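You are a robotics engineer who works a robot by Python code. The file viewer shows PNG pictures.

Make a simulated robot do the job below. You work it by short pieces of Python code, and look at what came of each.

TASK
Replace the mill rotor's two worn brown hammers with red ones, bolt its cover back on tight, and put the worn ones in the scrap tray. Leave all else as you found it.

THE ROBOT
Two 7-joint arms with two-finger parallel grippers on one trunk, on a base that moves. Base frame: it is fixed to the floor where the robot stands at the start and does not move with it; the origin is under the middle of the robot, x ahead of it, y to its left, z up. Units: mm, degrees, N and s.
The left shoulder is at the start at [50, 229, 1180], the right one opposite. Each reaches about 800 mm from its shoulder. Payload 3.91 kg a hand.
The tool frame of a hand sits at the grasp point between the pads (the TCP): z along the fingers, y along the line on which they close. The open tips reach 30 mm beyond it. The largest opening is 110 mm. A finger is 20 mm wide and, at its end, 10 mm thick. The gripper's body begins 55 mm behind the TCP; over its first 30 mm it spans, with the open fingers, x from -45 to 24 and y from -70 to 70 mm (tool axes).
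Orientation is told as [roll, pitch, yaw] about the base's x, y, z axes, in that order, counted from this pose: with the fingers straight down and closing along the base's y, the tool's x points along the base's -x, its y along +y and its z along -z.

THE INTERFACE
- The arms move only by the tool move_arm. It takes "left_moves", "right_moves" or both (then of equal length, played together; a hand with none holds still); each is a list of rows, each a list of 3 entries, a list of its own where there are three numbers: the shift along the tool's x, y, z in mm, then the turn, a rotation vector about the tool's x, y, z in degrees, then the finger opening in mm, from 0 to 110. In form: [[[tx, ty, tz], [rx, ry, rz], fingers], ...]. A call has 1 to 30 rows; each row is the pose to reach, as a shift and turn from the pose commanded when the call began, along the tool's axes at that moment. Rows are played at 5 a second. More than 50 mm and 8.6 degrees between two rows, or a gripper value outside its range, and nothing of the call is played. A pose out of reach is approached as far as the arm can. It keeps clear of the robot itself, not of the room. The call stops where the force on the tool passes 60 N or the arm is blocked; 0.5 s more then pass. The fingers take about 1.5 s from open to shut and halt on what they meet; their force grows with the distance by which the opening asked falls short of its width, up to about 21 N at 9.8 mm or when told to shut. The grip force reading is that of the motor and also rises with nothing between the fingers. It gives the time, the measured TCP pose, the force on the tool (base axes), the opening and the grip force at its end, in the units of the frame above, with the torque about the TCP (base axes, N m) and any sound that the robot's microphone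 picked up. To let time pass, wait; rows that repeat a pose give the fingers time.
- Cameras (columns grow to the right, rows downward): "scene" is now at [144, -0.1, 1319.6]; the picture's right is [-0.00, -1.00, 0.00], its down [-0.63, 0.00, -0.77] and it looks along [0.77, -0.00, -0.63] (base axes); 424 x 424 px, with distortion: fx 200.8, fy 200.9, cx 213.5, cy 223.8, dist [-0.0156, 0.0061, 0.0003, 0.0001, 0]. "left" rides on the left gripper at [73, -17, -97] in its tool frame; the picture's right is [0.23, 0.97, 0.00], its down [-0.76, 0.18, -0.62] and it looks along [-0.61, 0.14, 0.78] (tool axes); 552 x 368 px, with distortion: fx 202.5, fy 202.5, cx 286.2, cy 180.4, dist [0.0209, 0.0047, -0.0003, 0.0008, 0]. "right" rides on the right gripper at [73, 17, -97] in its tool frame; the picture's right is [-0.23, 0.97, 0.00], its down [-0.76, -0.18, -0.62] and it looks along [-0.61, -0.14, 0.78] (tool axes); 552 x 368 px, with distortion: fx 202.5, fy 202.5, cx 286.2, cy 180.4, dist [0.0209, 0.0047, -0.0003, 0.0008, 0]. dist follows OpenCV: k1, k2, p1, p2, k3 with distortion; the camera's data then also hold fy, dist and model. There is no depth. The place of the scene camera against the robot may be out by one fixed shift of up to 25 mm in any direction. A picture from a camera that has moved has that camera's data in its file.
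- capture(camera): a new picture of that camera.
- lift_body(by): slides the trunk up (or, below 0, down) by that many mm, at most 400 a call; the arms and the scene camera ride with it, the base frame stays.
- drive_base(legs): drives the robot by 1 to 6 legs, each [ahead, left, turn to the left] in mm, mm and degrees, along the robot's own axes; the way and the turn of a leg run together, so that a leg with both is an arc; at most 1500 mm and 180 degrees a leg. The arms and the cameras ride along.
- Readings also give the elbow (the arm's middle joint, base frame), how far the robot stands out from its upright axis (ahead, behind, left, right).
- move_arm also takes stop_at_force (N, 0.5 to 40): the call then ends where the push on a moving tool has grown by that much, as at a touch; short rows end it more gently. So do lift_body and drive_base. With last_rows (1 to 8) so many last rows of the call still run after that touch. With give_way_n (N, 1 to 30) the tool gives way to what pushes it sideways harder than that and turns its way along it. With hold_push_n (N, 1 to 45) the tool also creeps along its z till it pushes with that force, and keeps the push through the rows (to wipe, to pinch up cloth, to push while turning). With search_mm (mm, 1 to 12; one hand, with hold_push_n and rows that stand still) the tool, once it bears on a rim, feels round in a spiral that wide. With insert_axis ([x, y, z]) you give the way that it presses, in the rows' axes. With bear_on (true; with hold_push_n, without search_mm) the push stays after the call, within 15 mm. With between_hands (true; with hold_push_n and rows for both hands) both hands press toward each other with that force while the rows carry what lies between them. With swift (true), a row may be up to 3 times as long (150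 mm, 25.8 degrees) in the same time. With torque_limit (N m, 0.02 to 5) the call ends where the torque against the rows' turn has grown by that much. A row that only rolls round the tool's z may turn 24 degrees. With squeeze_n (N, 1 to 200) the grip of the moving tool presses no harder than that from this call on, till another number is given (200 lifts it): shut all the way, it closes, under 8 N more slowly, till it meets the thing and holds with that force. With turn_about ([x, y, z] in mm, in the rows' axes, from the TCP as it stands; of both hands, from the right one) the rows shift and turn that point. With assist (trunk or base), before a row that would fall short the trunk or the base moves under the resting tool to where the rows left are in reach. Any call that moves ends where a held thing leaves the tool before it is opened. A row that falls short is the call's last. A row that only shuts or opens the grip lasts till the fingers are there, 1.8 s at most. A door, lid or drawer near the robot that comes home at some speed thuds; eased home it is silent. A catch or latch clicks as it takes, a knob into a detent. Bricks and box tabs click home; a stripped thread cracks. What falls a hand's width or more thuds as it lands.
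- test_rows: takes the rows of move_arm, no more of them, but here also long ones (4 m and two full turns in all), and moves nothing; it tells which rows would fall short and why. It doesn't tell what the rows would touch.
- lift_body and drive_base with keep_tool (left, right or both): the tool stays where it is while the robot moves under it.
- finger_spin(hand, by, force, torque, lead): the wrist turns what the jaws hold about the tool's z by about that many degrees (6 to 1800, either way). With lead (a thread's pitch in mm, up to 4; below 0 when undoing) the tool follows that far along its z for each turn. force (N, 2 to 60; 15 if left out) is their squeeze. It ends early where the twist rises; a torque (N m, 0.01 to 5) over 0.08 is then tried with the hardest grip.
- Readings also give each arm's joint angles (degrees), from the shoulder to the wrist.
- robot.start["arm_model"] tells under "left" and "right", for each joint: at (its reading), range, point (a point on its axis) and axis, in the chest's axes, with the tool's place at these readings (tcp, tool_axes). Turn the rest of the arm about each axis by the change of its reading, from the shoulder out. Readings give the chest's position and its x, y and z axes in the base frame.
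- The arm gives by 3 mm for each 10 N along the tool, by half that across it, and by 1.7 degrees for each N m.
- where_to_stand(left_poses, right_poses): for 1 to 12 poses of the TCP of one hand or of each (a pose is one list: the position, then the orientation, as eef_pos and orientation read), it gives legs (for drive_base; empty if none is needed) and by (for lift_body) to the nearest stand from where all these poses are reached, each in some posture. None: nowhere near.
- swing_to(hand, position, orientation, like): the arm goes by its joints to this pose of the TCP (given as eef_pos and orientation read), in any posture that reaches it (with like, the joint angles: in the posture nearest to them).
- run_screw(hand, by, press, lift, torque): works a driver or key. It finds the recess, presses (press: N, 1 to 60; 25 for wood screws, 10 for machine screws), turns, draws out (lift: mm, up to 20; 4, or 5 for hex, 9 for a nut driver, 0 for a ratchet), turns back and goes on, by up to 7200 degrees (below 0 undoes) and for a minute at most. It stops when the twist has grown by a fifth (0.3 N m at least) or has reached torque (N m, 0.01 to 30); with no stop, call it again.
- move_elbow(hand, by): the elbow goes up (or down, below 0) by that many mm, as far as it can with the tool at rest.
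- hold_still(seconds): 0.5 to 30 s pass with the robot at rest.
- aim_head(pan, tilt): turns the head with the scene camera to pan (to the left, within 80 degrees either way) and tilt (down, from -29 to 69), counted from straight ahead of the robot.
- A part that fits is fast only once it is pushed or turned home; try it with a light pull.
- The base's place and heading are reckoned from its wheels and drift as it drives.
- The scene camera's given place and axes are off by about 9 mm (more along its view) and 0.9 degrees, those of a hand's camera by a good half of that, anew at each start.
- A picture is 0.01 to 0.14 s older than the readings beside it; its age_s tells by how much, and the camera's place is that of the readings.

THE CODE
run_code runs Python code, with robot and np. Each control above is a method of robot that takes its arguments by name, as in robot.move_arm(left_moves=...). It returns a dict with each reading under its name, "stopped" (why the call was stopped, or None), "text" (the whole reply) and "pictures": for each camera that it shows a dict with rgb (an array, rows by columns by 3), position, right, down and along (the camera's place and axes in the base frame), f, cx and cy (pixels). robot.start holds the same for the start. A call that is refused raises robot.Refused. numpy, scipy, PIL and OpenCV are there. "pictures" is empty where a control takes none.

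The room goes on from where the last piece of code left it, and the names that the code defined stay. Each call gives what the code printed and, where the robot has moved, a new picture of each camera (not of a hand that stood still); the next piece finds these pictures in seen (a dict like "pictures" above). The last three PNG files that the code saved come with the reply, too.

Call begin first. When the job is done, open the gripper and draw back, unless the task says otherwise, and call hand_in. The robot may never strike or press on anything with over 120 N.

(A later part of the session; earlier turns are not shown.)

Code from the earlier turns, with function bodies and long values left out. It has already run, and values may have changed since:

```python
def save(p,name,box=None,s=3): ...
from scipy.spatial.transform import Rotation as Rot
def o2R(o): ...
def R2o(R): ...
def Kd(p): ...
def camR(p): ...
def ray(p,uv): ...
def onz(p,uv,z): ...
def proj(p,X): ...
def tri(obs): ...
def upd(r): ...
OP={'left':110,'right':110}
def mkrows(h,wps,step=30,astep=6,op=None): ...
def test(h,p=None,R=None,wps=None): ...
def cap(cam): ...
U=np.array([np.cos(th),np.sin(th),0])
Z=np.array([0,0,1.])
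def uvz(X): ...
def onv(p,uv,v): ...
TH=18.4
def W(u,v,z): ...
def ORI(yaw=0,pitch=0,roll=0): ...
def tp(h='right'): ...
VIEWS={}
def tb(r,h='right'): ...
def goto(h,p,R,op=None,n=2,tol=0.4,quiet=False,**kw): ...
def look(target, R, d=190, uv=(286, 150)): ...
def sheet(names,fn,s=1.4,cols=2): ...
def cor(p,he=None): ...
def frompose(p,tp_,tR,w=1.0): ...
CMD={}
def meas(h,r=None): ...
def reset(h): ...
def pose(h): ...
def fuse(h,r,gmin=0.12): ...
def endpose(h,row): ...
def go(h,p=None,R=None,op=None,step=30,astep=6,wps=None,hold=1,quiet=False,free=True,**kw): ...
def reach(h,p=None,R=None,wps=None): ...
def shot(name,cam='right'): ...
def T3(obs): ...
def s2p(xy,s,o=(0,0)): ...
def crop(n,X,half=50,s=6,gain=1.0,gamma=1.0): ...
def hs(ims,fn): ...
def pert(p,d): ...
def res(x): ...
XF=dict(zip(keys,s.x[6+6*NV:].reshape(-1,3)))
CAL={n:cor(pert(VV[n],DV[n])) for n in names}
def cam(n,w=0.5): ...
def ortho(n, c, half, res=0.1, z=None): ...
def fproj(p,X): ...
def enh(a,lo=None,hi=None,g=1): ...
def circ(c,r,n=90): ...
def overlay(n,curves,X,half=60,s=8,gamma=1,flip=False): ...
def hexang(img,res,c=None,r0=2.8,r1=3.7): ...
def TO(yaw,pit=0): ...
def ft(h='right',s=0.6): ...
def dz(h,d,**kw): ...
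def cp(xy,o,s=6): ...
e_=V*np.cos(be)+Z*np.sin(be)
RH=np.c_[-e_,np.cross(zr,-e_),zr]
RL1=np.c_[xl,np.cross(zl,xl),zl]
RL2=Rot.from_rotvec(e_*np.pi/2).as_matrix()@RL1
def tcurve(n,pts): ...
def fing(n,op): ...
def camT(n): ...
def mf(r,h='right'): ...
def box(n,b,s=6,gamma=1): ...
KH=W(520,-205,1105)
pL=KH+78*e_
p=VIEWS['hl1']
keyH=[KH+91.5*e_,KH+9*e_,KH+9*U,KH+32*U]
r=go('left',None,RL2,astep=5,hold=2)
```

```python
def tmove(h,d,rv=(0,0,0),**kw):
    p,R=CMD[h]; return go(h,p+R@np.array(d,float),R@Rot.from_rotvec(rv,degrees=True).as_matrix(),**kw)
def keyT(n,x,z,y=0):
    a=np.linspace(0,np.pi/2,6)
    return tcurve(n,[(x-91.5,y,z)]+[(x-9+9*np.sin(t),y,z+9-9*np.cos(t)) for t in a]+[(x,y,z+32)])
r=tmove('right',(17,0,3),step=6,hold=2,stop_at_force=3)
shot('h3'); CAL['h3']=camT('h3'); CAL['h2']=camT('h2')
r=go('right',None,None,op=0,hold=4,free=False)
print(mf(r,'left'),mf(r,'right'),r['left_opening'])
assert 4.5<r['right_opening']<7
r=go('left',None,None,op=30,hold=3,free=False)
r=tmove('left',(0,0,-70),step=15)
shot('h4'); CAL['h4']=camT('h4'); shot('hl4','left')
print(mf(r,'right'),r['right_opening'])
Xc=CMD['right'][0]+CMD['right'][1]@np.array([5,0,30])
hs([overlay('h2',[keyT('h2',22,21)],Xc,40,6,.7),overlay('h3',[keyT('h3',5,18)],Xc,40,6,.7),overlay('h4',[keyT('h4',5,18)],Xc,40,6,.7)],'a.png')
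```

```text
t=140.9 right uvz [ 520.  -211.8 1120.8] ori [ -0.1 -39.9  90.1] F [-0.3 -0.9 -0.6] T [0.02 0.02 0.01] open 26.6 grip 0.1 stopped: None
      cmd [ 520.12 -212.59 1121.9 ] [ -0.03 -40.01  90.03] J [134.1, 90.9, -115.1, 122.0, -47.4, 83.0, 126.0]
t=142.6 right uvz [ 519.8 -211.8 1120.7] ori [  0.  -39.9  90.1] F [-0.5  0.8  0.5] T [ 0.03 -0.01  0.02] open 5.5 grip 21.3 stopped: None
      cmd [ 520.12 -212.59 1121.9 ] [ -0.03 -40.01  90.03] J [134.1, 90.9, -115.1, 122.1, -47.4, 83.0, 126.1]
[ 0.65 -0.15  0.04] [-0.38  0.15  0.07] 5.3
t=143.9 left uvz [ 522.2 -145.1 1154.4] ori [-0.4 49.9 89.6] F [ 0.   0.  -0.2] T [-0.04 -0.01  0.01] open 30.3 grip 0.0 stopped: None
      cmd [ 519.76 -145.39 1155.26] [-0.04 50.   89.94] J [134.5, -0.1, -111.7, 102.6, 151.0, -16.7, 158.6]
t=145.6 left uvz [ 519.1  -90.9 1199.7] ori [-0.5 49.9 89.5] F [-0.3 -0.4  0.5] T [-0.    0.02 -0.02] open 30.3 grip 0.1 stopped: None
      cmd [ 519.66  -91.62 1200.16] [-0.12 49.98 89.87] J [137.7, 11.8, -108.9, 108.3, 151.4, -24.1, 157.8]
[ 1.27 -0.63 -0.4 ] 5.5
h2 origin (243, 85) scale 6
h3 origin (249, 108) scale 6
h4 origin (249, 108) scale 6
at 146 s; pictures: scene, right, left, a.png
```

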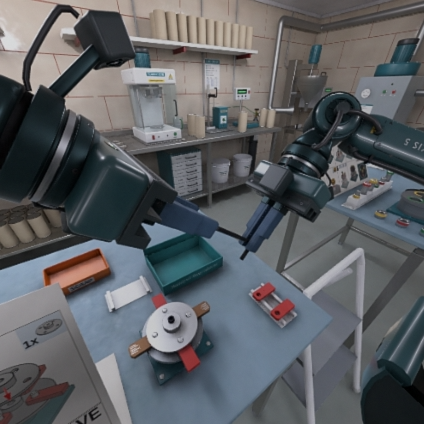

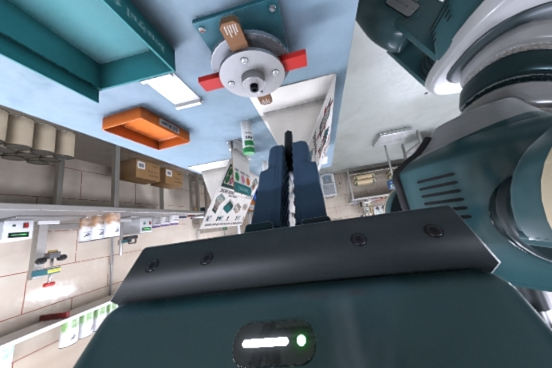

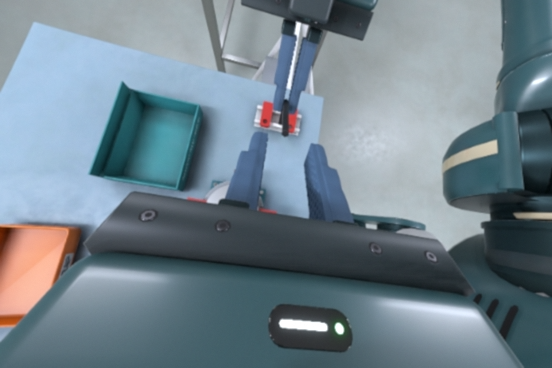

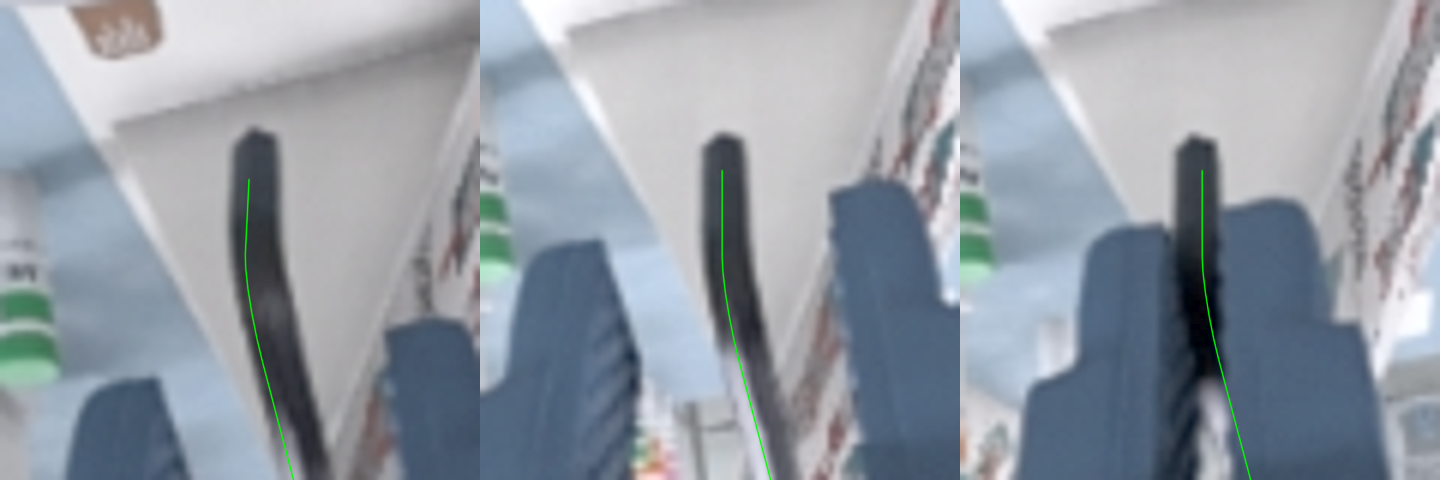

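```python
r=go('left',None,RL1,astep=7,quiet=True)
r=go('left',wps=[(W(520,120,1270),o2R([-35,0,TH])),(W(490,340,1275),o2R([-15,0,TH]))])
upd(robot.aim_head(pan=-12,tilt=50))
r=go('right',W(560,-170,1060),TO(110),quiet=True)
r=go('right',W(565,-130,1030),TO(247),astep=7)
KTIP=np.array([6.5,0,50.])
def tipgo(P,R,**kw): return go('right',P-R@KTIP,R,**kw)
BC=W(574.6,-68.2,941.5)
Rk=TO(247)
r=tipgo(BC+Z*20,Rk,hold=2)
shot('i0')
# touch on the boss, beside the bolt head
side=Rk[:,1]
r=tipgo(BC+side*13.5-Z*3,Rk,step=10,hold=2,stop_at_force=3)
for i in range(10):
    r=dz('right',-1,hold=3,quiet=True,free=False); F=mf(r); print(uvz(CMD['right'][0]),F,r['right_opening'])
    if F[2]>2.0: break
shot('i1')
r=dz('right',15,step=8)
hs([crop('i0',BC,40,8,1,.7),crop('i1',BC,40,8,1,.7)],'a.png')
```

```text
t=152.3 left uvz [ 487.6  341.2 1274.9] ori [-15.2   0.1  -0.1] F [-0.1 -0.2  0.3] T [-0.01 -0.01 -0.02] open 30.3 grip 0.1 stopped: None
      cmd [ 489.7   340.15 1274.99] [-15.02   0.01  -0.01] J [136.2, 68.2, -86.2, 109.5, 137.1, -113.2, 58.6]
t=160.0 right uvz [ 565.3 -130.  1030.5] ori [   0.1   -0.1 -113. ] F [-0.3  0.2  0.1] T [ 0.04 -0.01  0.02] open 5.5 grip 20.7 stopped: None
      cmd [ 565.03 -130.   1030.06] [   0.01   -0.01 -113.  ] J [118.5, 52.2, -113.9, 124.8, -76.4, 79.9, 1.2]
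t=161.1 right uvz [ 571.8  -73.4 1012.6] ori [   0.2    0.  -113.1] F [0.1 0.2 0.2] T [ 0.05 -0.02 -0.04] open 5.5 grip 20.6 stopped: None
      cmd [ 572.02  -74.09 1011.63] [   0.02   -0.   -113.01] J [115.7, 40.3, -113.5, 121.2, -76.4, 75.0, 8.9]
t=162.7 right uvz [584.4 -78.8 987.5] ori [   0.1    0.  -113.1] F [0.6 0.6 0.4] T [ 0.01 -0.03  0.04] open 5.5 grip 21.6 stopped: None
      cmd [584.48 -79.38 988.38] [   0.01   -0.   -113.01] J [112.5, 40.3, -115.3, 119.2, -79.8, 73.1, 7.3]
[584.48 -79.38 987.38] [-0.1  -0.01 -0.15] 5.5
[584.48 -79.38 986.38] [-0.51  0.06 -0.05] 5.5
[584.48 -79.38 985.38] [-0.63 -0.05  2.79] 5.5
t=166.2 right uvz [ 582.9  -78.9 1000.2] ori [   0.2    0.  -113.1] F [0.1 0.9 0.2] T [-0.01 -0.01 -0.02] open 5.5 grip 20.6 stopped: None
      cmd [ 584.29  -79.32 1000.36] [   0.03   -0.   -113.02] J [113.7, 40.8, -114.2, 119.3, -78.2, 74.6, 6.8]
i0 origin (248, 84) scale 8
i1 origin (231, 101) scale 8
at 166 s; pictures: scene, right, left, a.png
```

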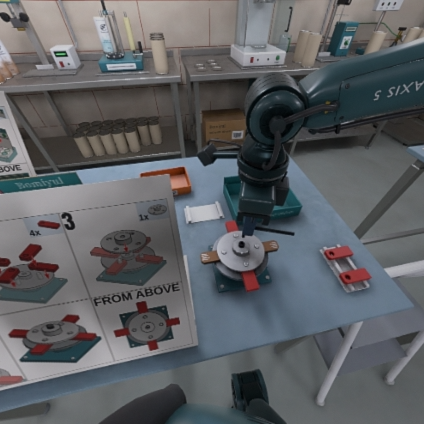

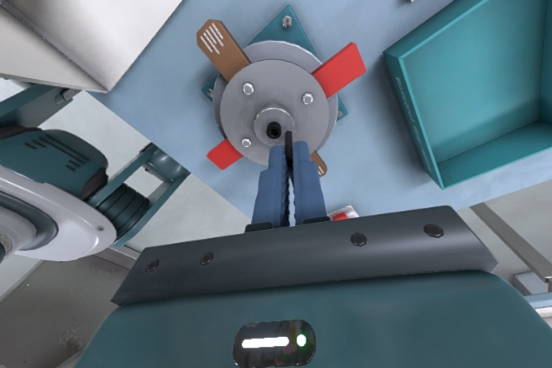

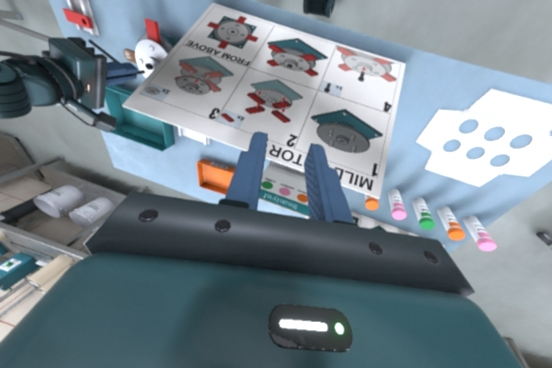

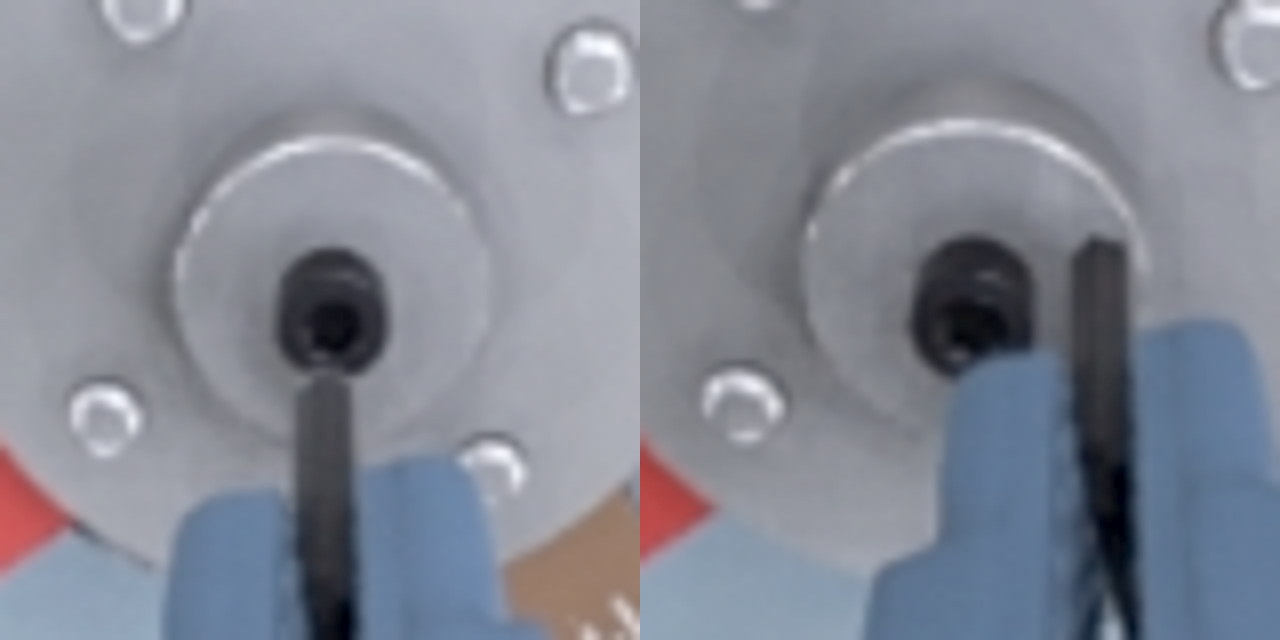

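```python
from scipy import ndimage as ndi
def cam(n,w=1.0):
    if n in CAL: return CAL[n]
    p=VIEWS[n]; return cor(frompose(p,p['tp'],p['tR'],w))
def intool(n,uv,zt):
    p=VIEWS[n]; o,d=ray(camT(n),uv); o=p['tR'].T@(o-p['tp']); d=p['tR'].T@d
    return o+d*(zt-o[2])/d[2]
print('tip vertex',intool('i1',(288.06,130.3),52.7),intool('i0',(288.2,130.06),52.7))
def findcirc(n,c,r,sign=0,rng=2.5,res=0.1,arc=None):
    half=r+rng+2; g=ortho(n,c,half,res).astype(float).mean(2); g=ndi.gaussian_filter(g,2)
    gy,gx=np.gradient(g); N=g.shape[0]; a=np.linspace(0,2*np.pi,72,endpoint=False)
    if arc is not None: a=np.radians(np.linspace(arc[0],arc[1],48))
    ds=np.arange(-rng,rng+1e-6,res); du,dv=np.meshgrid(ds,ds,indexing='ij')
    row=(half-du[...,None]-r*np.cos(a))/res-.5; col=(half-dv[...,None]-r*np.sin(a))/res-.5
    gr=-ndi.map_coordinates(gy,[row,col],order=1)*np.cos(a)-ndi.map_coordinates(gx,[row,col],order=1)*np.sin(a)
    sc=(np.sqrt(np.abs(gr)) if sign==0 else np.sign(sign*gr)*np.sqrt(np.abs(gr))).mean(-1)
    i=np.unravel_index(sc.argmax(),sc.shape); return np.array([c[0]+du[i],c[1]+dv[i]]),sc.max()
PIN={k:uvz(XF[k])[:2] for k in 'flnr'}
for n in ('d2','c1','i0','i1'):
    print(n,[ (findcirc(n,(*PIN[k],921),4.1,-1)[0]-PIN[k]).round(1) for k in 'flnr'],'socket',findcirc(n,(574.4,-68.4,941.5),3.3,1)[0])
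r=tipgo(BC+Z*12,Rk,hold=3); shot('i2')
n='i2';print(n,[ (findcirc(n,(*PIN[k],921),4.1,-1)[0]-PIN[k]).round(1) for k in 'flnr'])
hs([enh(ortho(n,(574.4,-68.4,941.5),12,0.04),0,130) for n in ('i0','i2')],'a.png')
```

```text
tip vertex [ 8.63  0.15 52.7 ] [ 8.81  0.3  52.7 ]
d2 [array([0.3, 0. ]), array([0.2, 0.1]), array([-0.1, -0.2]), array([ 0.3, -0.4])] socket [573.9 -68.6]
c1 [array([-0.3, -0.2]), array([-0.2,  0.1]), array([-0.4, -0.1]), array([-0.3, -0.5])] socket [571.9 -66.2]
i0 [array([ 0.1, -0.6]), array([ 0.1, -0.3]), array([-0.1, -1. ]), array([ 0.6, -0.5])] socket [575.  -68.9]
i1 [array([ 0. , -0.3]), array([-0.1,  0.3]), array([-0.4, -0.1]), array([-2.5, -1.4])] socket [574.9 -69.1]
t=167.1 right uvz [ 572.1  -73.2 1002.9] ori [   0.2    0.  -113.1] F [-0.  -0.7  0.2] T [-0.   -0.04  0.01] open 5.5 grip 20.7 stopped: None
      cmd [ 572.07  -74.07 1003.43] [   0.02   -0.   -113.01] J [114.1, 40.4, -113.7, 121.4, -78.2, 74.5, 9.2]
i2 [array([ 0.1, -0.3]), array([-0.3,  0.4]), array([-0.6, -0.3]), array([ 0.6, -0.7])]
at 167 s; pictures: scene, right, a.png
```

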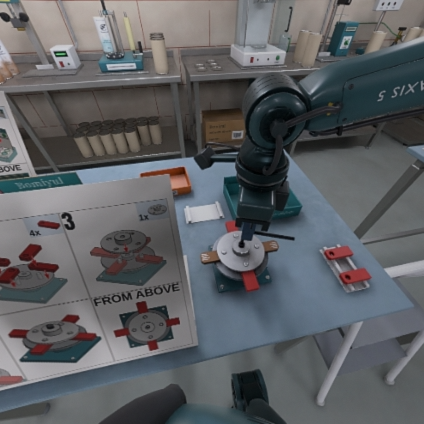

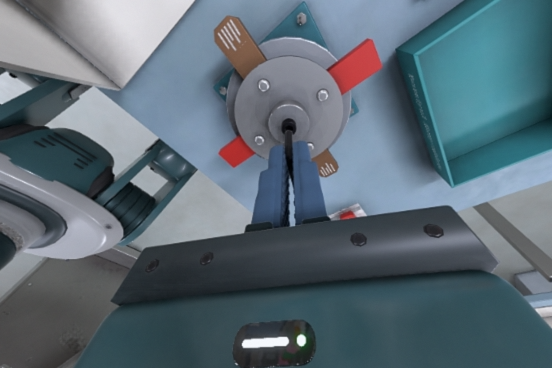

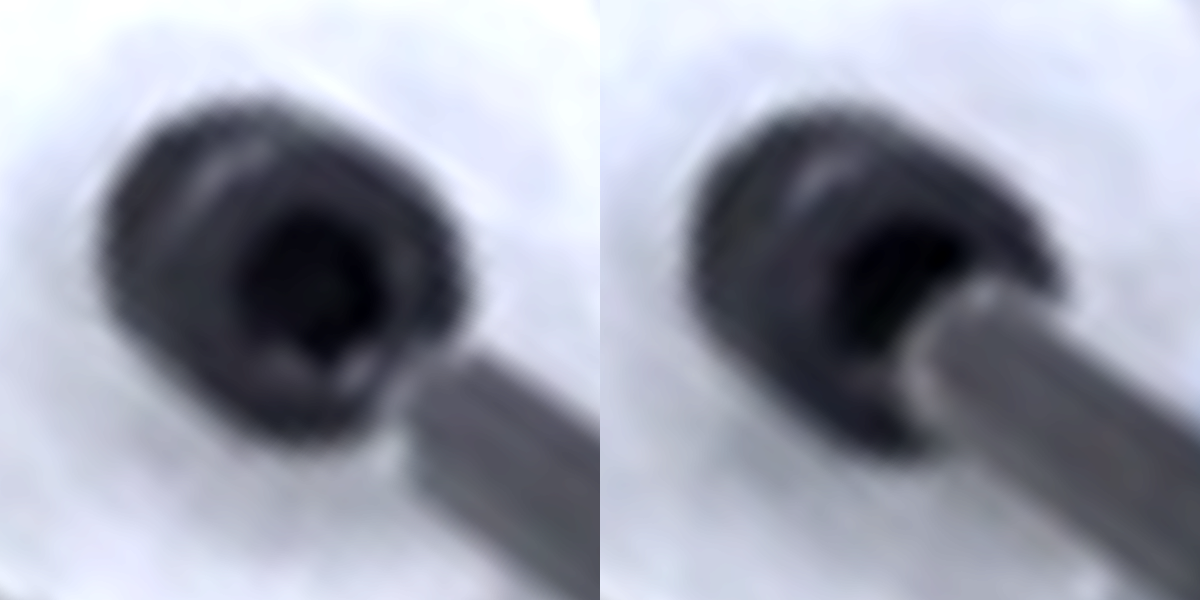

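```python
KTIP=np.array([5.4,0.2,52.7]); BC=W(574.6,-68.7,941.5)
def tip(): p,R=CMD['right']; return uvz(p+R@KTIP)
r=tipgo(BC+Z*2,Rk,hold=3,step=5); shot('i3')
for i in range(12):
    r=dz('right',-0.8,hold=3,quiet=True,free=False); F=mf(r); print(tip(),F,r['right_opening'])
    if F[2]>3.5: break
shot('i4')
hs([crop('i3',BC,25,12,1.3,.6),crop('i4',BC,25,12,1.3,.6)],'a.png')
```

```text
t=168.2 right uvz [572.4 -74.5 994.3] ori [   0.2    0.  -113.1] F [ 0.2 -0.6  1. ] T [ 0.03 -0.01  0.02] open 5.5 grip 21.1 stopped: None
      cmd [572.31 -73.7  995.97] [   0.02   -0.   -113.01] J [113.3, 40.3, -114.2, 121.4, -79.2, 73.9, 9.5]
[574.63 -68.81 942.47] [-0.43  0.13 -0.23] 5.5
[574.63 -68.81 941.67] [0.09 0.35 0.3 ] 5.5
[574.63 -68.81 940.87] [-0.19 -0.07  0.17] 5.5
[574.63 -68.81 940.07] [ 0.21 -0.15 -0.09] 5.5
[574.63 -68.81 939.27] [-0.4  -0.25  0.37] 5.5
[574.63 -68.81 938.47] [-2.02  0.65  0.15] 5.5
[574.63 -68.81 937.67] [-2.75  0.04  0.55] 5.5
[574.63 -68.81 936.87] [-1.1   0.33  0.07] 5.5
[574.63 -68.81 936.07] [-0.03  0.34  0.22] 5.5
[574.63 -68.81 935.27] [-2.59 -1.6   1.37] 5.5
[574.63 -68.81 934.47] [-2.15 -0.24  2.47] 5.5
[574.63 -68.81 933.67] [-2.37 -0.85  4.82] 5.5
i3 origin (264, 108) scale 12
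i4 origin (264, 113) scale 12
at 179 s; pictures: scene, right, a.png
```

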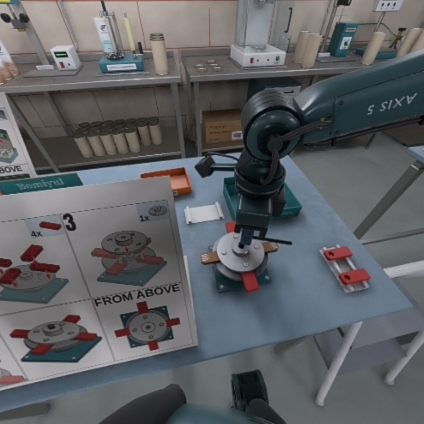

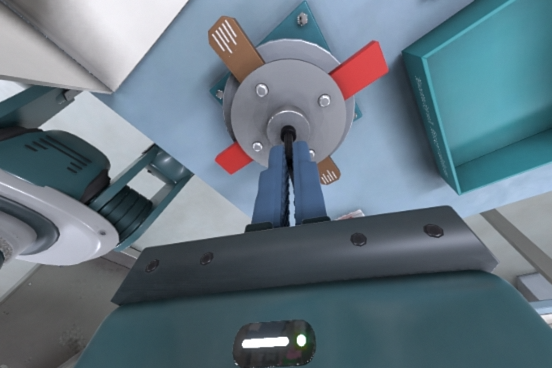

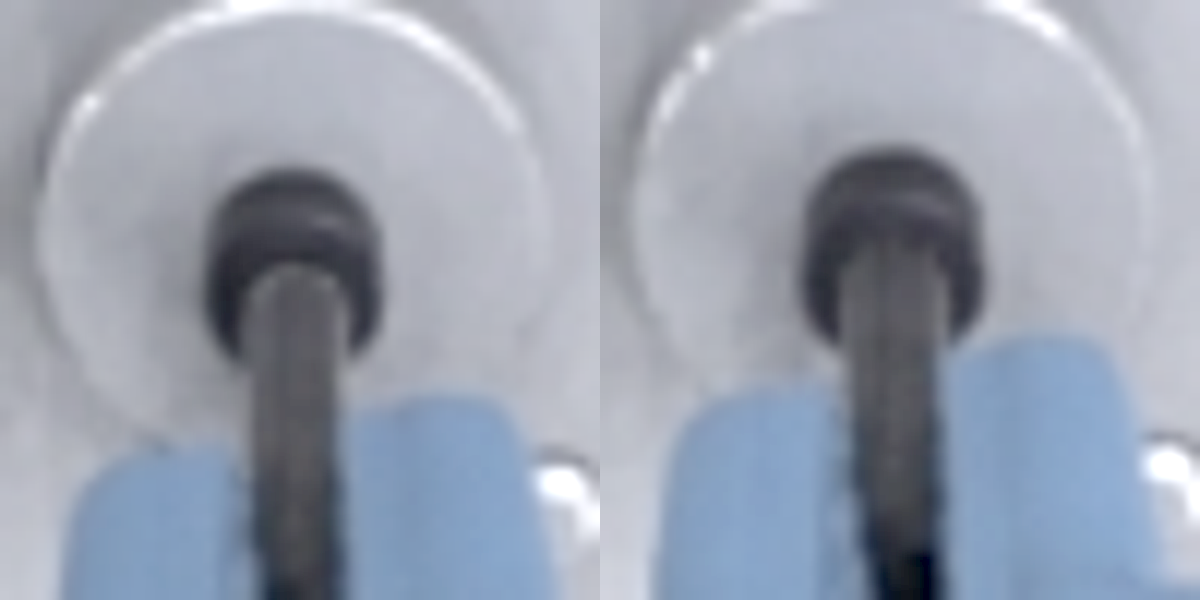

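```python
AX=W(574.35,-68.8,0)
r=go('right',CMD['right'][0]+W(-0.3,0,0.8),None,hold=3,free=False,quiet=True); print(mf(r))
def orb(a,n=None,h='right'):
    p,R=CMD[h]; n=n or max(1,int(np.ceil(abs(a)/2))); out=[]
    for i in range(1,n+1):
        Q=Rot.from_euler('z',a*i/n,degrees=True).as_matrix(); out.append((AX+Q@(p-AX),Q@R))
    return out
def axT(r,h='right'):
    F=np.array(r.get(h+'_mean force',r[h+'_force'])); T=np.array(r[h+'_wrist_torque']); d=(CMD[h][0]-AX)/1000
    return round(T[2]+d[0]*F[1]-d[1]*F[0],2)
def yawc(): return (R2o(CMD['right'][1])[2]-TH)
for i in range(5):
    r=go('right',wps=orb(2),hold=3,free=False,quiet=True); T=axT(r); print(round(yawc(),1),'T',T,mf(r),r['right_opening'],r['right_grip_force'])
    if abs(T)>0.25: break
shot('i5')
```

```text
[-0.51 -0.41  2.62]
-111.0 T 0.02 [-1.62 -0.35  2.55] 5.5 21.1
-109.0 T -0.03 [-2.03 -0.24  2.86] 5.5 21.2
-107.0 T -0.06 [0.23 1.95 2.5 ] 5.5 21.0
-105.0 T -0.08 [1.22 0.37 3.14] 5.5 20.5
-103.0 T -0.07 [ 0.16 -0.21  5.25] 5.5 21.0
at 184 s; pictures: scene, right
```

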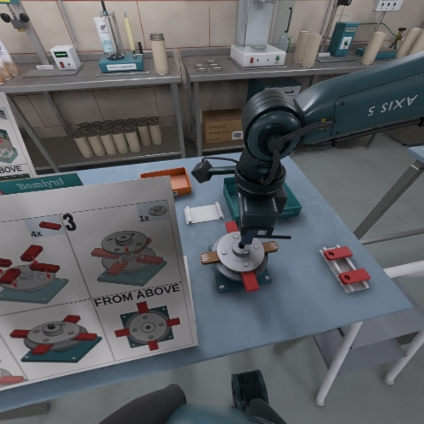

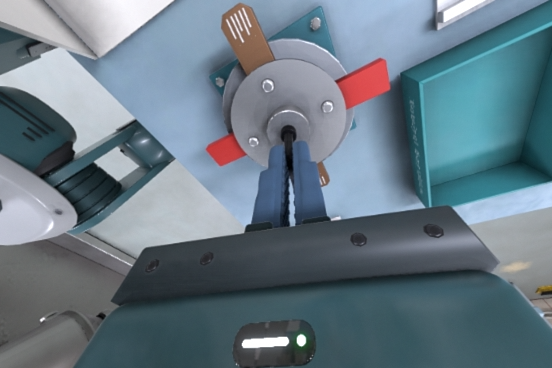

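```python
for i in range(8):
    r=go('right',wps=orb(2),hold=3,free=False,quiet=True); T=axT(r); print(round(yawc(),1),'T',T,mf(r),r['right_opening'],r['right_grip_force'],r['right_orientation'][2]-TH)
    if abs(T)>0.25 or r['right_opening']>6.5: break
shot('i6'); shot('is6','scene')
hs([crop('i5',BC,35,10,1.3,.6),crop('i6',BC,35,10,1.3,.6)],'a.png'); save(VIEWS['is6'],'b.png',(190,190,320,300),7)
```

```text
-101.0 T -0.07 [-0.15  0.43  2.99] 5.5 21.2 -101.0
-99.0 T -0.03 [ 0.15 -0.22  5.32] 5.5 20.5 -99.19999999999999
-97.0 T -0.09 [-0.28  0.34  5.38] 5.5 20.9 -97.19999999999999
-95.0 T -0.04 [-0.36 -0.41  4.96] 5.5 21.1 -95.1
-93.0 T -0.0 [-0.45 -0.37  4.95] 5.5 21.2 -93.19999999999999
-91.0 T -0.05 [0.12 0.33 3.05] 5.5 20.9 -91.1
-89.0 T 0.02 [0.1  0.07 3.2 ] 5.5 21.3 -89.1
-87.0 T -0.04 [0.53 0.38 3.07] 5.5 20.8 -87.1
i5 origin (254, 103) scale 10
i6 origin (254, 103) scale 10
at 192 s; pictures: scene, right, a.png, b.png
```

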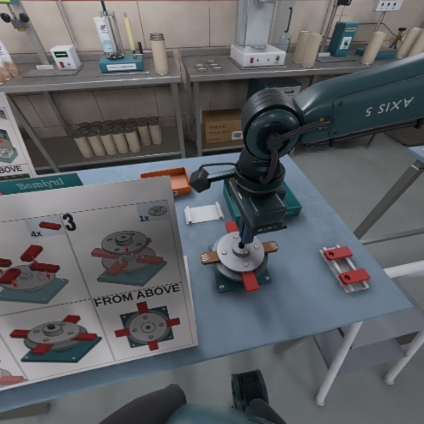

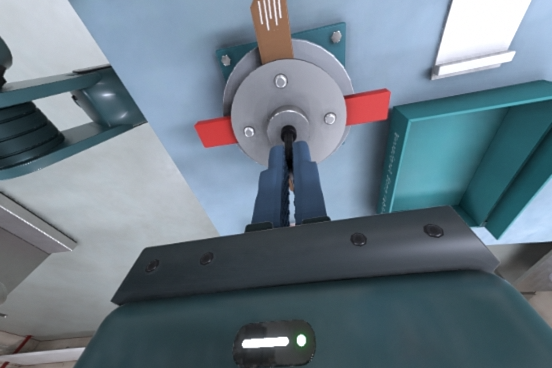

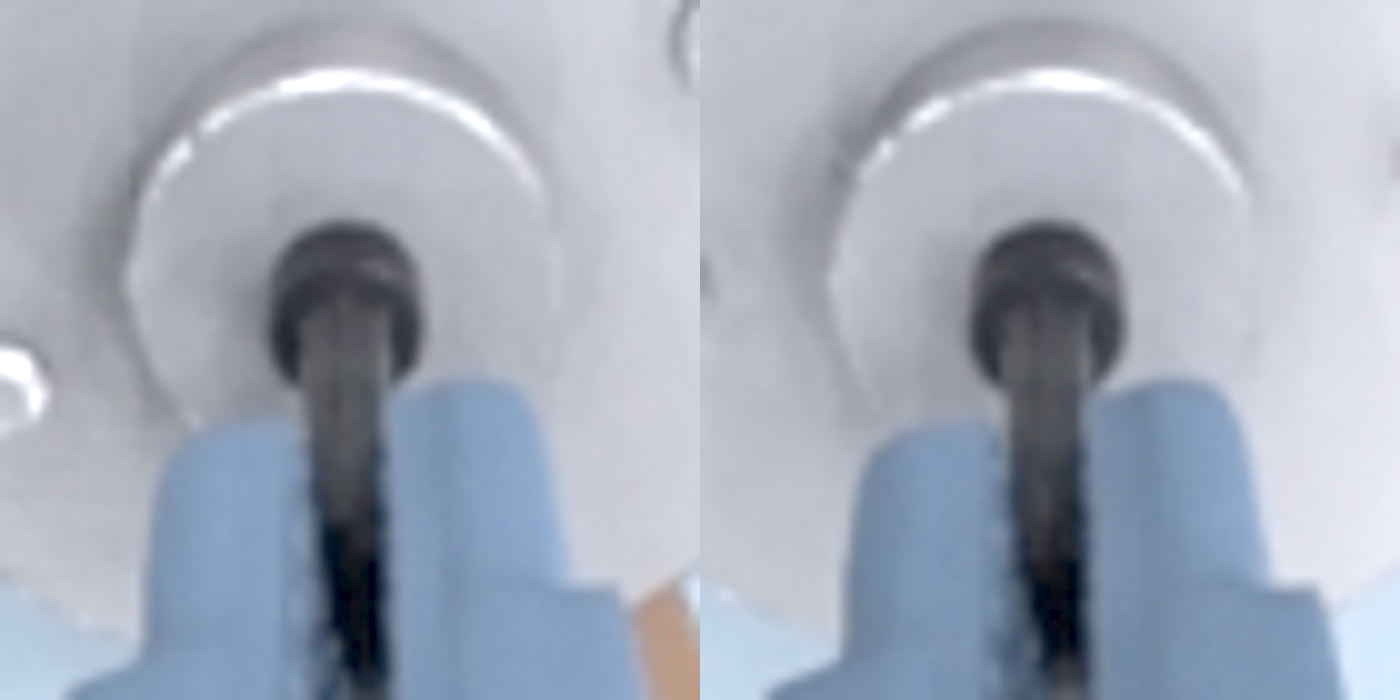

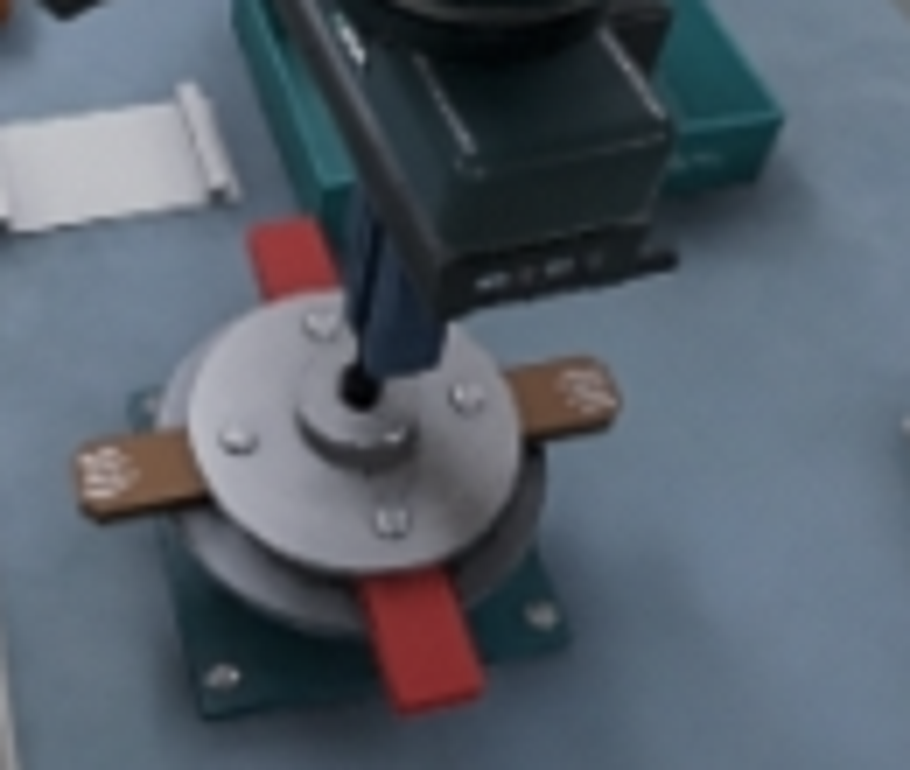

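```python
def turn(a,chunk=20,lim=0.25,lead=1.25,stepdeg=4):
    n=int(np.ceil(abs(a)/chunk)); 
    for i in range(n):
        w=orb(a/n,int(np.ceil(abs(a/n)/stepdeg))); w=[(p+Z*lead*(a/n)/360*(k+1)/len(w),R) for k,(p,R) in enumerate(w)]
        r=go('right',wps=w,hold=3,free=False,quiet=True,astep=8); T=axT(r); print(round(yawc(),1),'T',T,mf(r),r['right_opening'],r['stopped'])
        if abs(T)>lim or r['right_opening']>6.5 or r['stopped']: return False
    return True
r=dz('right',0.7,free=False,quiet=True)
if turn(124):
    for i in range(4):
        r=dz('right',2.5,hold=3,free=False,quiet=True); print(tip(),mf(r),r['right_opening'])
    r=dz('right',22,hold=2); shot('j0')
    r=tmove('right',(-25,0,0),hold=2); shot('j1')
    r=tmove('right',(-25,0,10),hold=2); shot('j2')
    st=[ortho(n,(574.4,-68.6,942),9,0.03).astype(float) for n in ('j0','j1','j2')]
    for a in st: print(hexang(a,0.03))
    hs([enh(a,0,80) for a in st],'a.png')
```

```text
-69.3 T 0.01 [ 1.41 -0.64  2.78] 5.5 None
-51.6 T 0.02 [1.03 0.6  0.32] 5.5 None
-33.9 T -0.01 [2.57 1.02 2.85] 5.5 None
-16.2 T -0.02 [3.02 2.36 2.43] 5.5 None
1.6 T 0.01 [1.33 2.93 2.85] 5.5 None
19.3 T -0.02 [1.55 3.92 2.56] 5.5 None
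37.0 T -0.01 [1.08 2.72 2.74] 5.5 None
[574.38 -68.8  938.1 ] [1.54 3.4  0.01] 5.5
[574.38 -68.8  940.6 ] [ 1.43  3.17 -0.27] 5.5
[574.38 -68.8  943.1 ] [ 0.03 -0.24  0.27] 5.5
[574.38 -68.8  945.6 ] [ 0.13 -0.17  0.01] 5.5
t=208.4 right uvz [ 579.3  -64.  1020.6] ori [ 0.1  0.  36.6] F [-0.1 -0.5  0.4] T [-0.04 -0.02  0.01] open 5.5 grip 20.6 stopped: None
      cmd [ 578.88  -65.52 1020.34] [ 0.03 -0.   36.94] J [109.6, 40.2, -105.7, 118.9, -78.2, 80.4, -140.4]
t=209.1 right uvz [ 600.6  -50.6 1017.6] ori [ 0.1  0.  36.6] F [ 0.1 -0.   0.6] T [0.03 0.   0.  ] open 5.5 grip 21.1 stopped: None
      cmd [ 599.08  -50.51 1020.01] [ 0.04 -0.   36.9 ] J [108.2, 36.4, -105.1, 113.1, -78.0, 80.6, -142.3]
t=209.8 right uvz [ 620.1  -36.7 1008.8] ori [ 0.   0.  36.6] F [0.3 0.4 0. ] T [-0.04  0.   -0.02] open 5.5 grip 20.5 stopped: None
      cmd [ 619.19  -35.64 1009.86] [ 0.04 -0.   36.86] J [106.1, 32.6, -105.2, 107.8, -78.9, 79.9, -143.7]
(np.float64(-3.1125271606999916), np.float64(0.0012665363506496419), array([-0.05,  0.04]), np.float64(6.791361131644021))
(np.float64(-21.011760864224026), np.float64(0.033463102532813566), array([-1.73,  1.47]), np.float64(6.360090987550615))
(np.float64(25.415067334831658), np.float64(0.018479551254845614), array([-0.63,  1.3 ]), np.float64(5.526261368713287))
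at 210 s; pictures: scene, right, a.png
```

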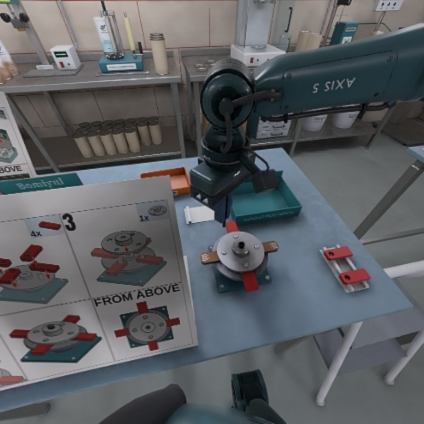

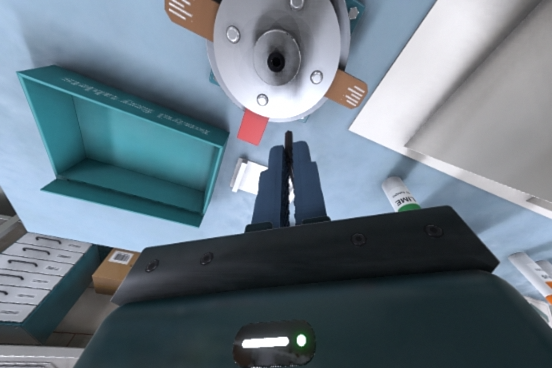

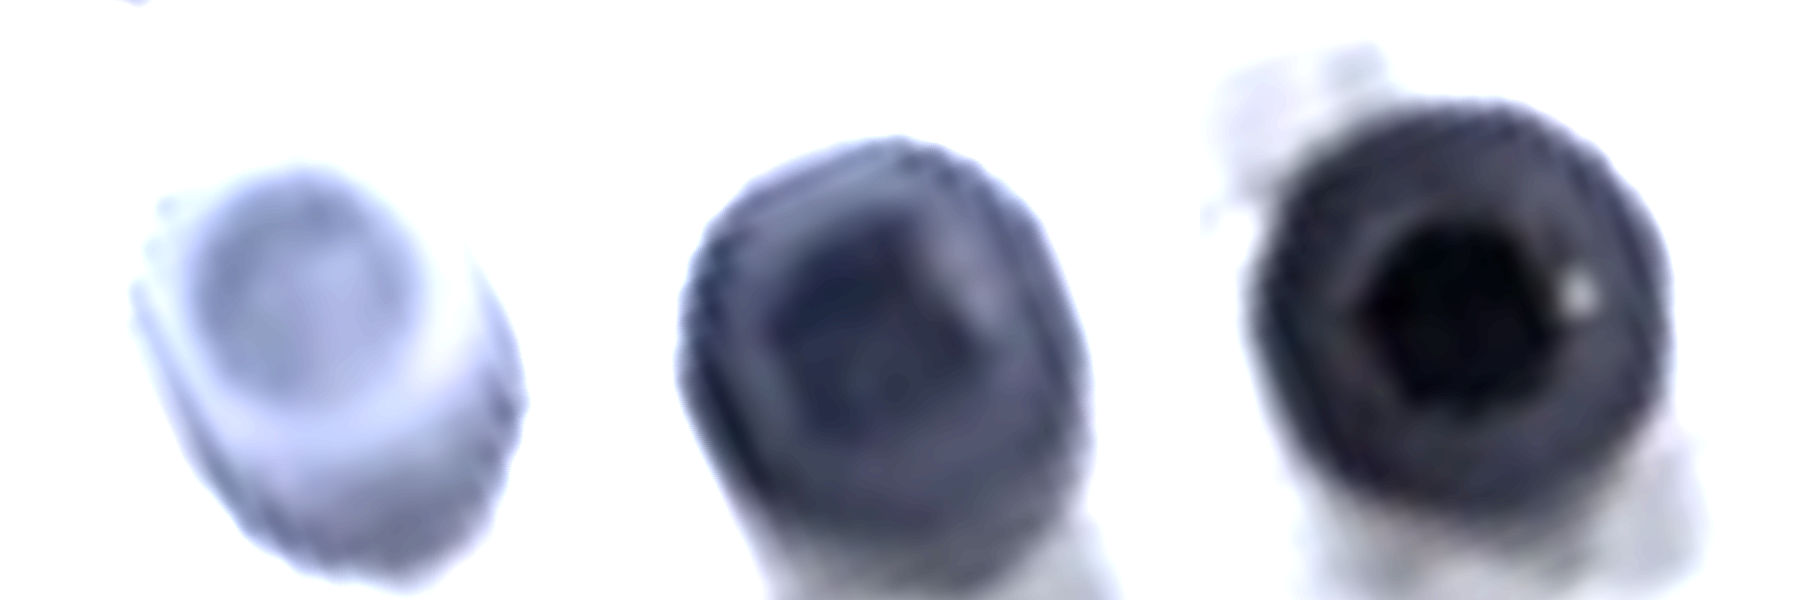

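```python
r=go('right',W(590,-130,1060),TO(-20),quiet=True)
r=go('right',W(570,-170,1080),TO(-150),astep=7,quiet=True)
r=go('right',W(560,-190,1100),TO(-270),astep=7,quiet=True)
pRH2=KH-RH@np.array([5.4,0,20.7])
r=go('right',pRH2,RH,hold=2)
upd(robot.aim_head(pan=-35,tilt=35))
def left_in(RL):
    go('left',wps=[(W(520,120,1270),o2R([-35,0,TH])),(pL+70*e_,RL1)],quiet=True)
    if RL is RL2: go('left',None,RL2,astep=7,quiet=True)
def left_out(RL):
    if RL is RL2: go('left',None,RL1,astep=7,quiet=True)
    return go('left',wps=[(W(520,120,1270),o2R([-35,0,TH])),(W(490,340,1275),o2R([-15,0,TH]))])
left_in(RL2)
r=go('left',pL,RL2,step=10,hold=2,stop_at_force=4)
shot('hl5','left'); shot('h5')
hs([box('hl5',(220,70,360,220),5,.7),box('h5',(220,80,360,230),5,.7)],'a.png')
```

```text
t=222.1 right uvz [ 520.9 -212.6 1126.4] ori [ -0.2 -40.   90.3] F [0.4 0.4 0. ] T [-0.02  0.01  0.03] open 5.5 grip 20.8 stopped: None
      cmd [ 520.11 -213.98 1124.58] [ -0.02 -40.    90.04] J [137.3, 90.8, -117.5, 121.8, -47.1, 83.5, 126.2]
t=233.6 left uvz [ 518.9 -146.2 1155.2] ori [ 0.3 50.2 90.3] F [-0.3  0.4 -0.3] T [-0.02 -0.05  0.04] open 30.3 grip 0.1 stopped: None
      cmd [ 519.87 -145.36 1155.14] [ 0.04 50.02 90.04] J [134.4, 0.1, -111.6, 103.0, 150.7, -16.4, 159.3]
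at 234 s; pictures: scene, right, left, a.png
```

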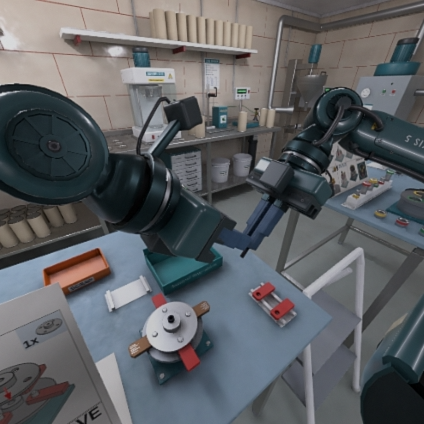

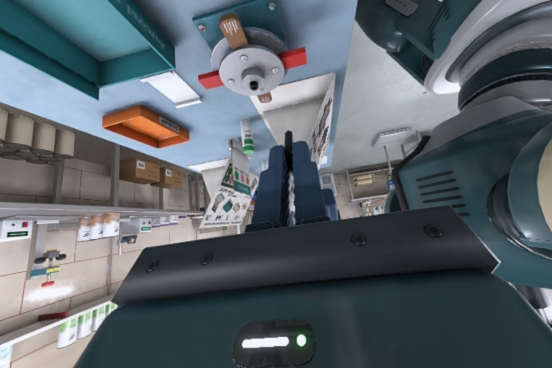

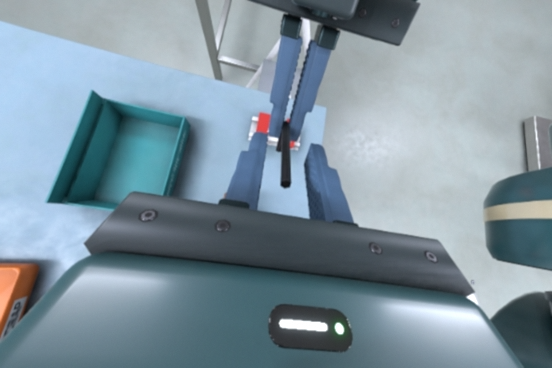

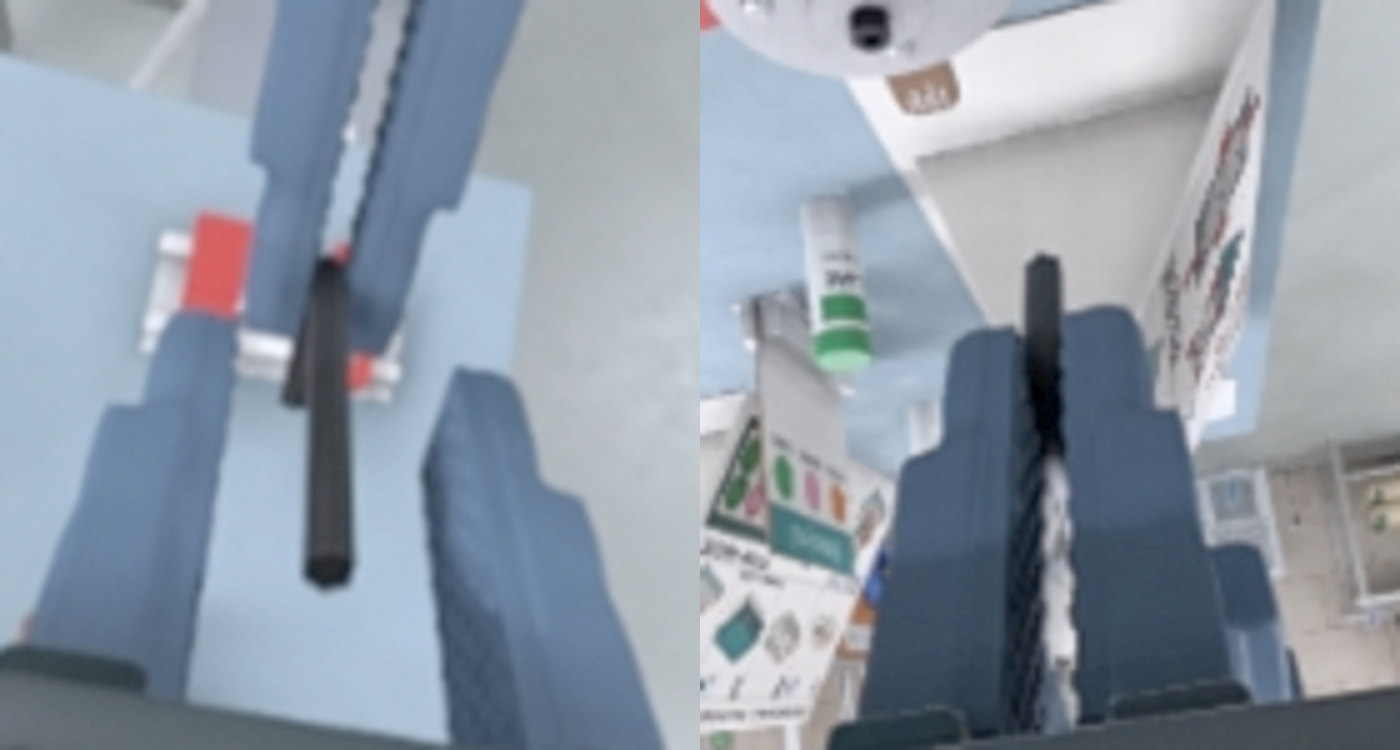

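```python
r=go('left',None,None,op=0,hold=4,free=False)
assert 4.5<r['left_opening']<7
r=go('right',None,None,op=26,hold=3,free=False,quiet=True)
r=tmove('right',(0,0,-35),step=15,quiet=True)
r=go('left',pL+70*e_,None,step=20,quiet=True)
r=left_out(RL2)
upd(robot.aim_head(pan=-12,tilt=50))
r=go('right',W(560,-150,1060),TO(135),quiet=True)
r=go('right',W(574.4,-68.6,1000),TO(180),quiet=True)
r=go('right',W(574.4,-68.6,966.5),None,step=8,hold=2,stop_at_force=4)
shot('f0'); hs([crop('f0',BC,40,10,1,.7)],'a.png')
```

```text
t=235.2 left uvz [ 519.4 -146.1 1155.3] ori [ 0.1 50.2 90.3] F [ 1.5  0.  -0.2] T [ 0.01 -0.1   0.12] open 5.6 grip 21.3 stopped: None
      cmd [ 519.87 -145.36 1155.14] [ 0.04 50.02 90.04] J [134.7, 0.0, -111.8, 103.1, 150.7, -16.1, 159.5]
t=246.3 left uvz [ 488.8  343.7 1276.8] ori [-15.   0.   0.] F [-0.3 -0.1 -0.1] T [ 0.01 -0.03  0.01] open 5.2 grip 20.7 stopped: None
      cmd [ 489.85  340.44 1275.22] [-15.   0.  -0.] J [136.4, 68.0, -86.2, 109.2, 136.9, -113.4, 58.5]
t=253.9 right uvz [575.3 -69.  965.4] ori [  -0.3   -0.3 -180. ] F [ 0.2 -0.9 -0.8] T [ 0.01 -0.    0.01] open 25.4 grip 0.1 stopped: None
      cmd [574.51 -68.65 966.37] [  -0.07   -0.06 -179.99] J [113.4, 37.0, -120.7, 120.2, -80.8, 67.1, 76.8]
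f0 origin (250, 118) scale 10
at 254 s; pictures: scene, right, left, a.png
```

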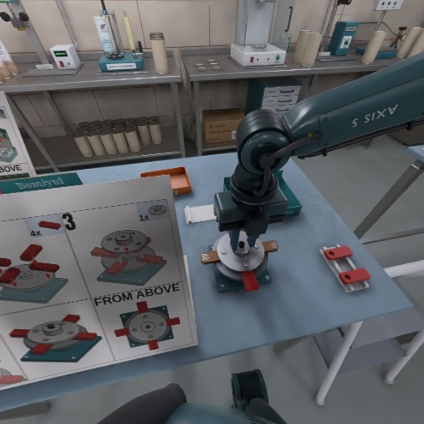

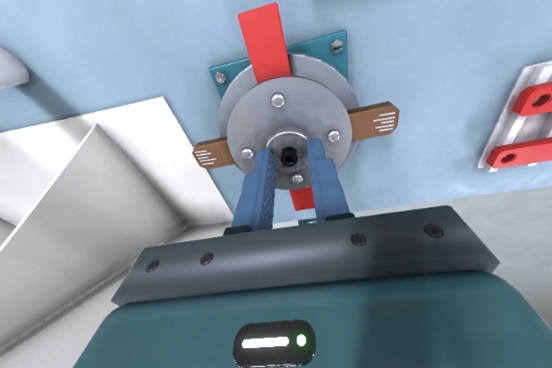

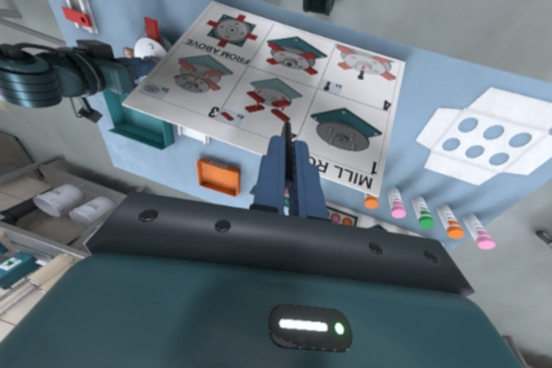

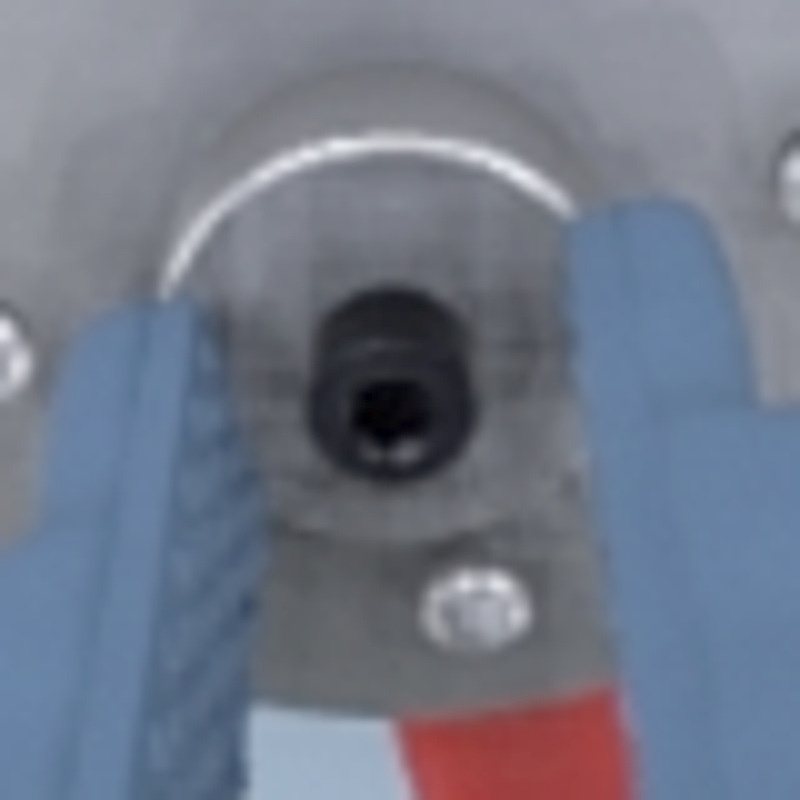

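```python
r=go('right',W(574.4,-68.1,966.3),None,hold=2,free=False,quiet=True)
r=upd(robot.finger_spin(hand='right',by=-720,force=21,lead=-1.25)); tb(r); print(r['right_joint angles'])
reset('right'); OP['right']=r['right_opening']
shot('f1'); hs([crop('f1',BC,40,10,1,.7)],'a.png')
```

```text
t=298.4 right uvz [574.4 -68.  969.2] ori [-0.4  0.1  0.7] F [-0.7 -0.4 -1.1] T [ 0.01 -0.01 -0.02] open 21.3 grip 0.0 stopped: None
   >> fingers rolled: -720.0 | strokes: 5
[83.1, 42.0, -85.7, 120.1, -94.6, 92.8, -102.1]
f1 origin (250, 116) scale 10
at 298 s; pictures: scene, right, a.png
```

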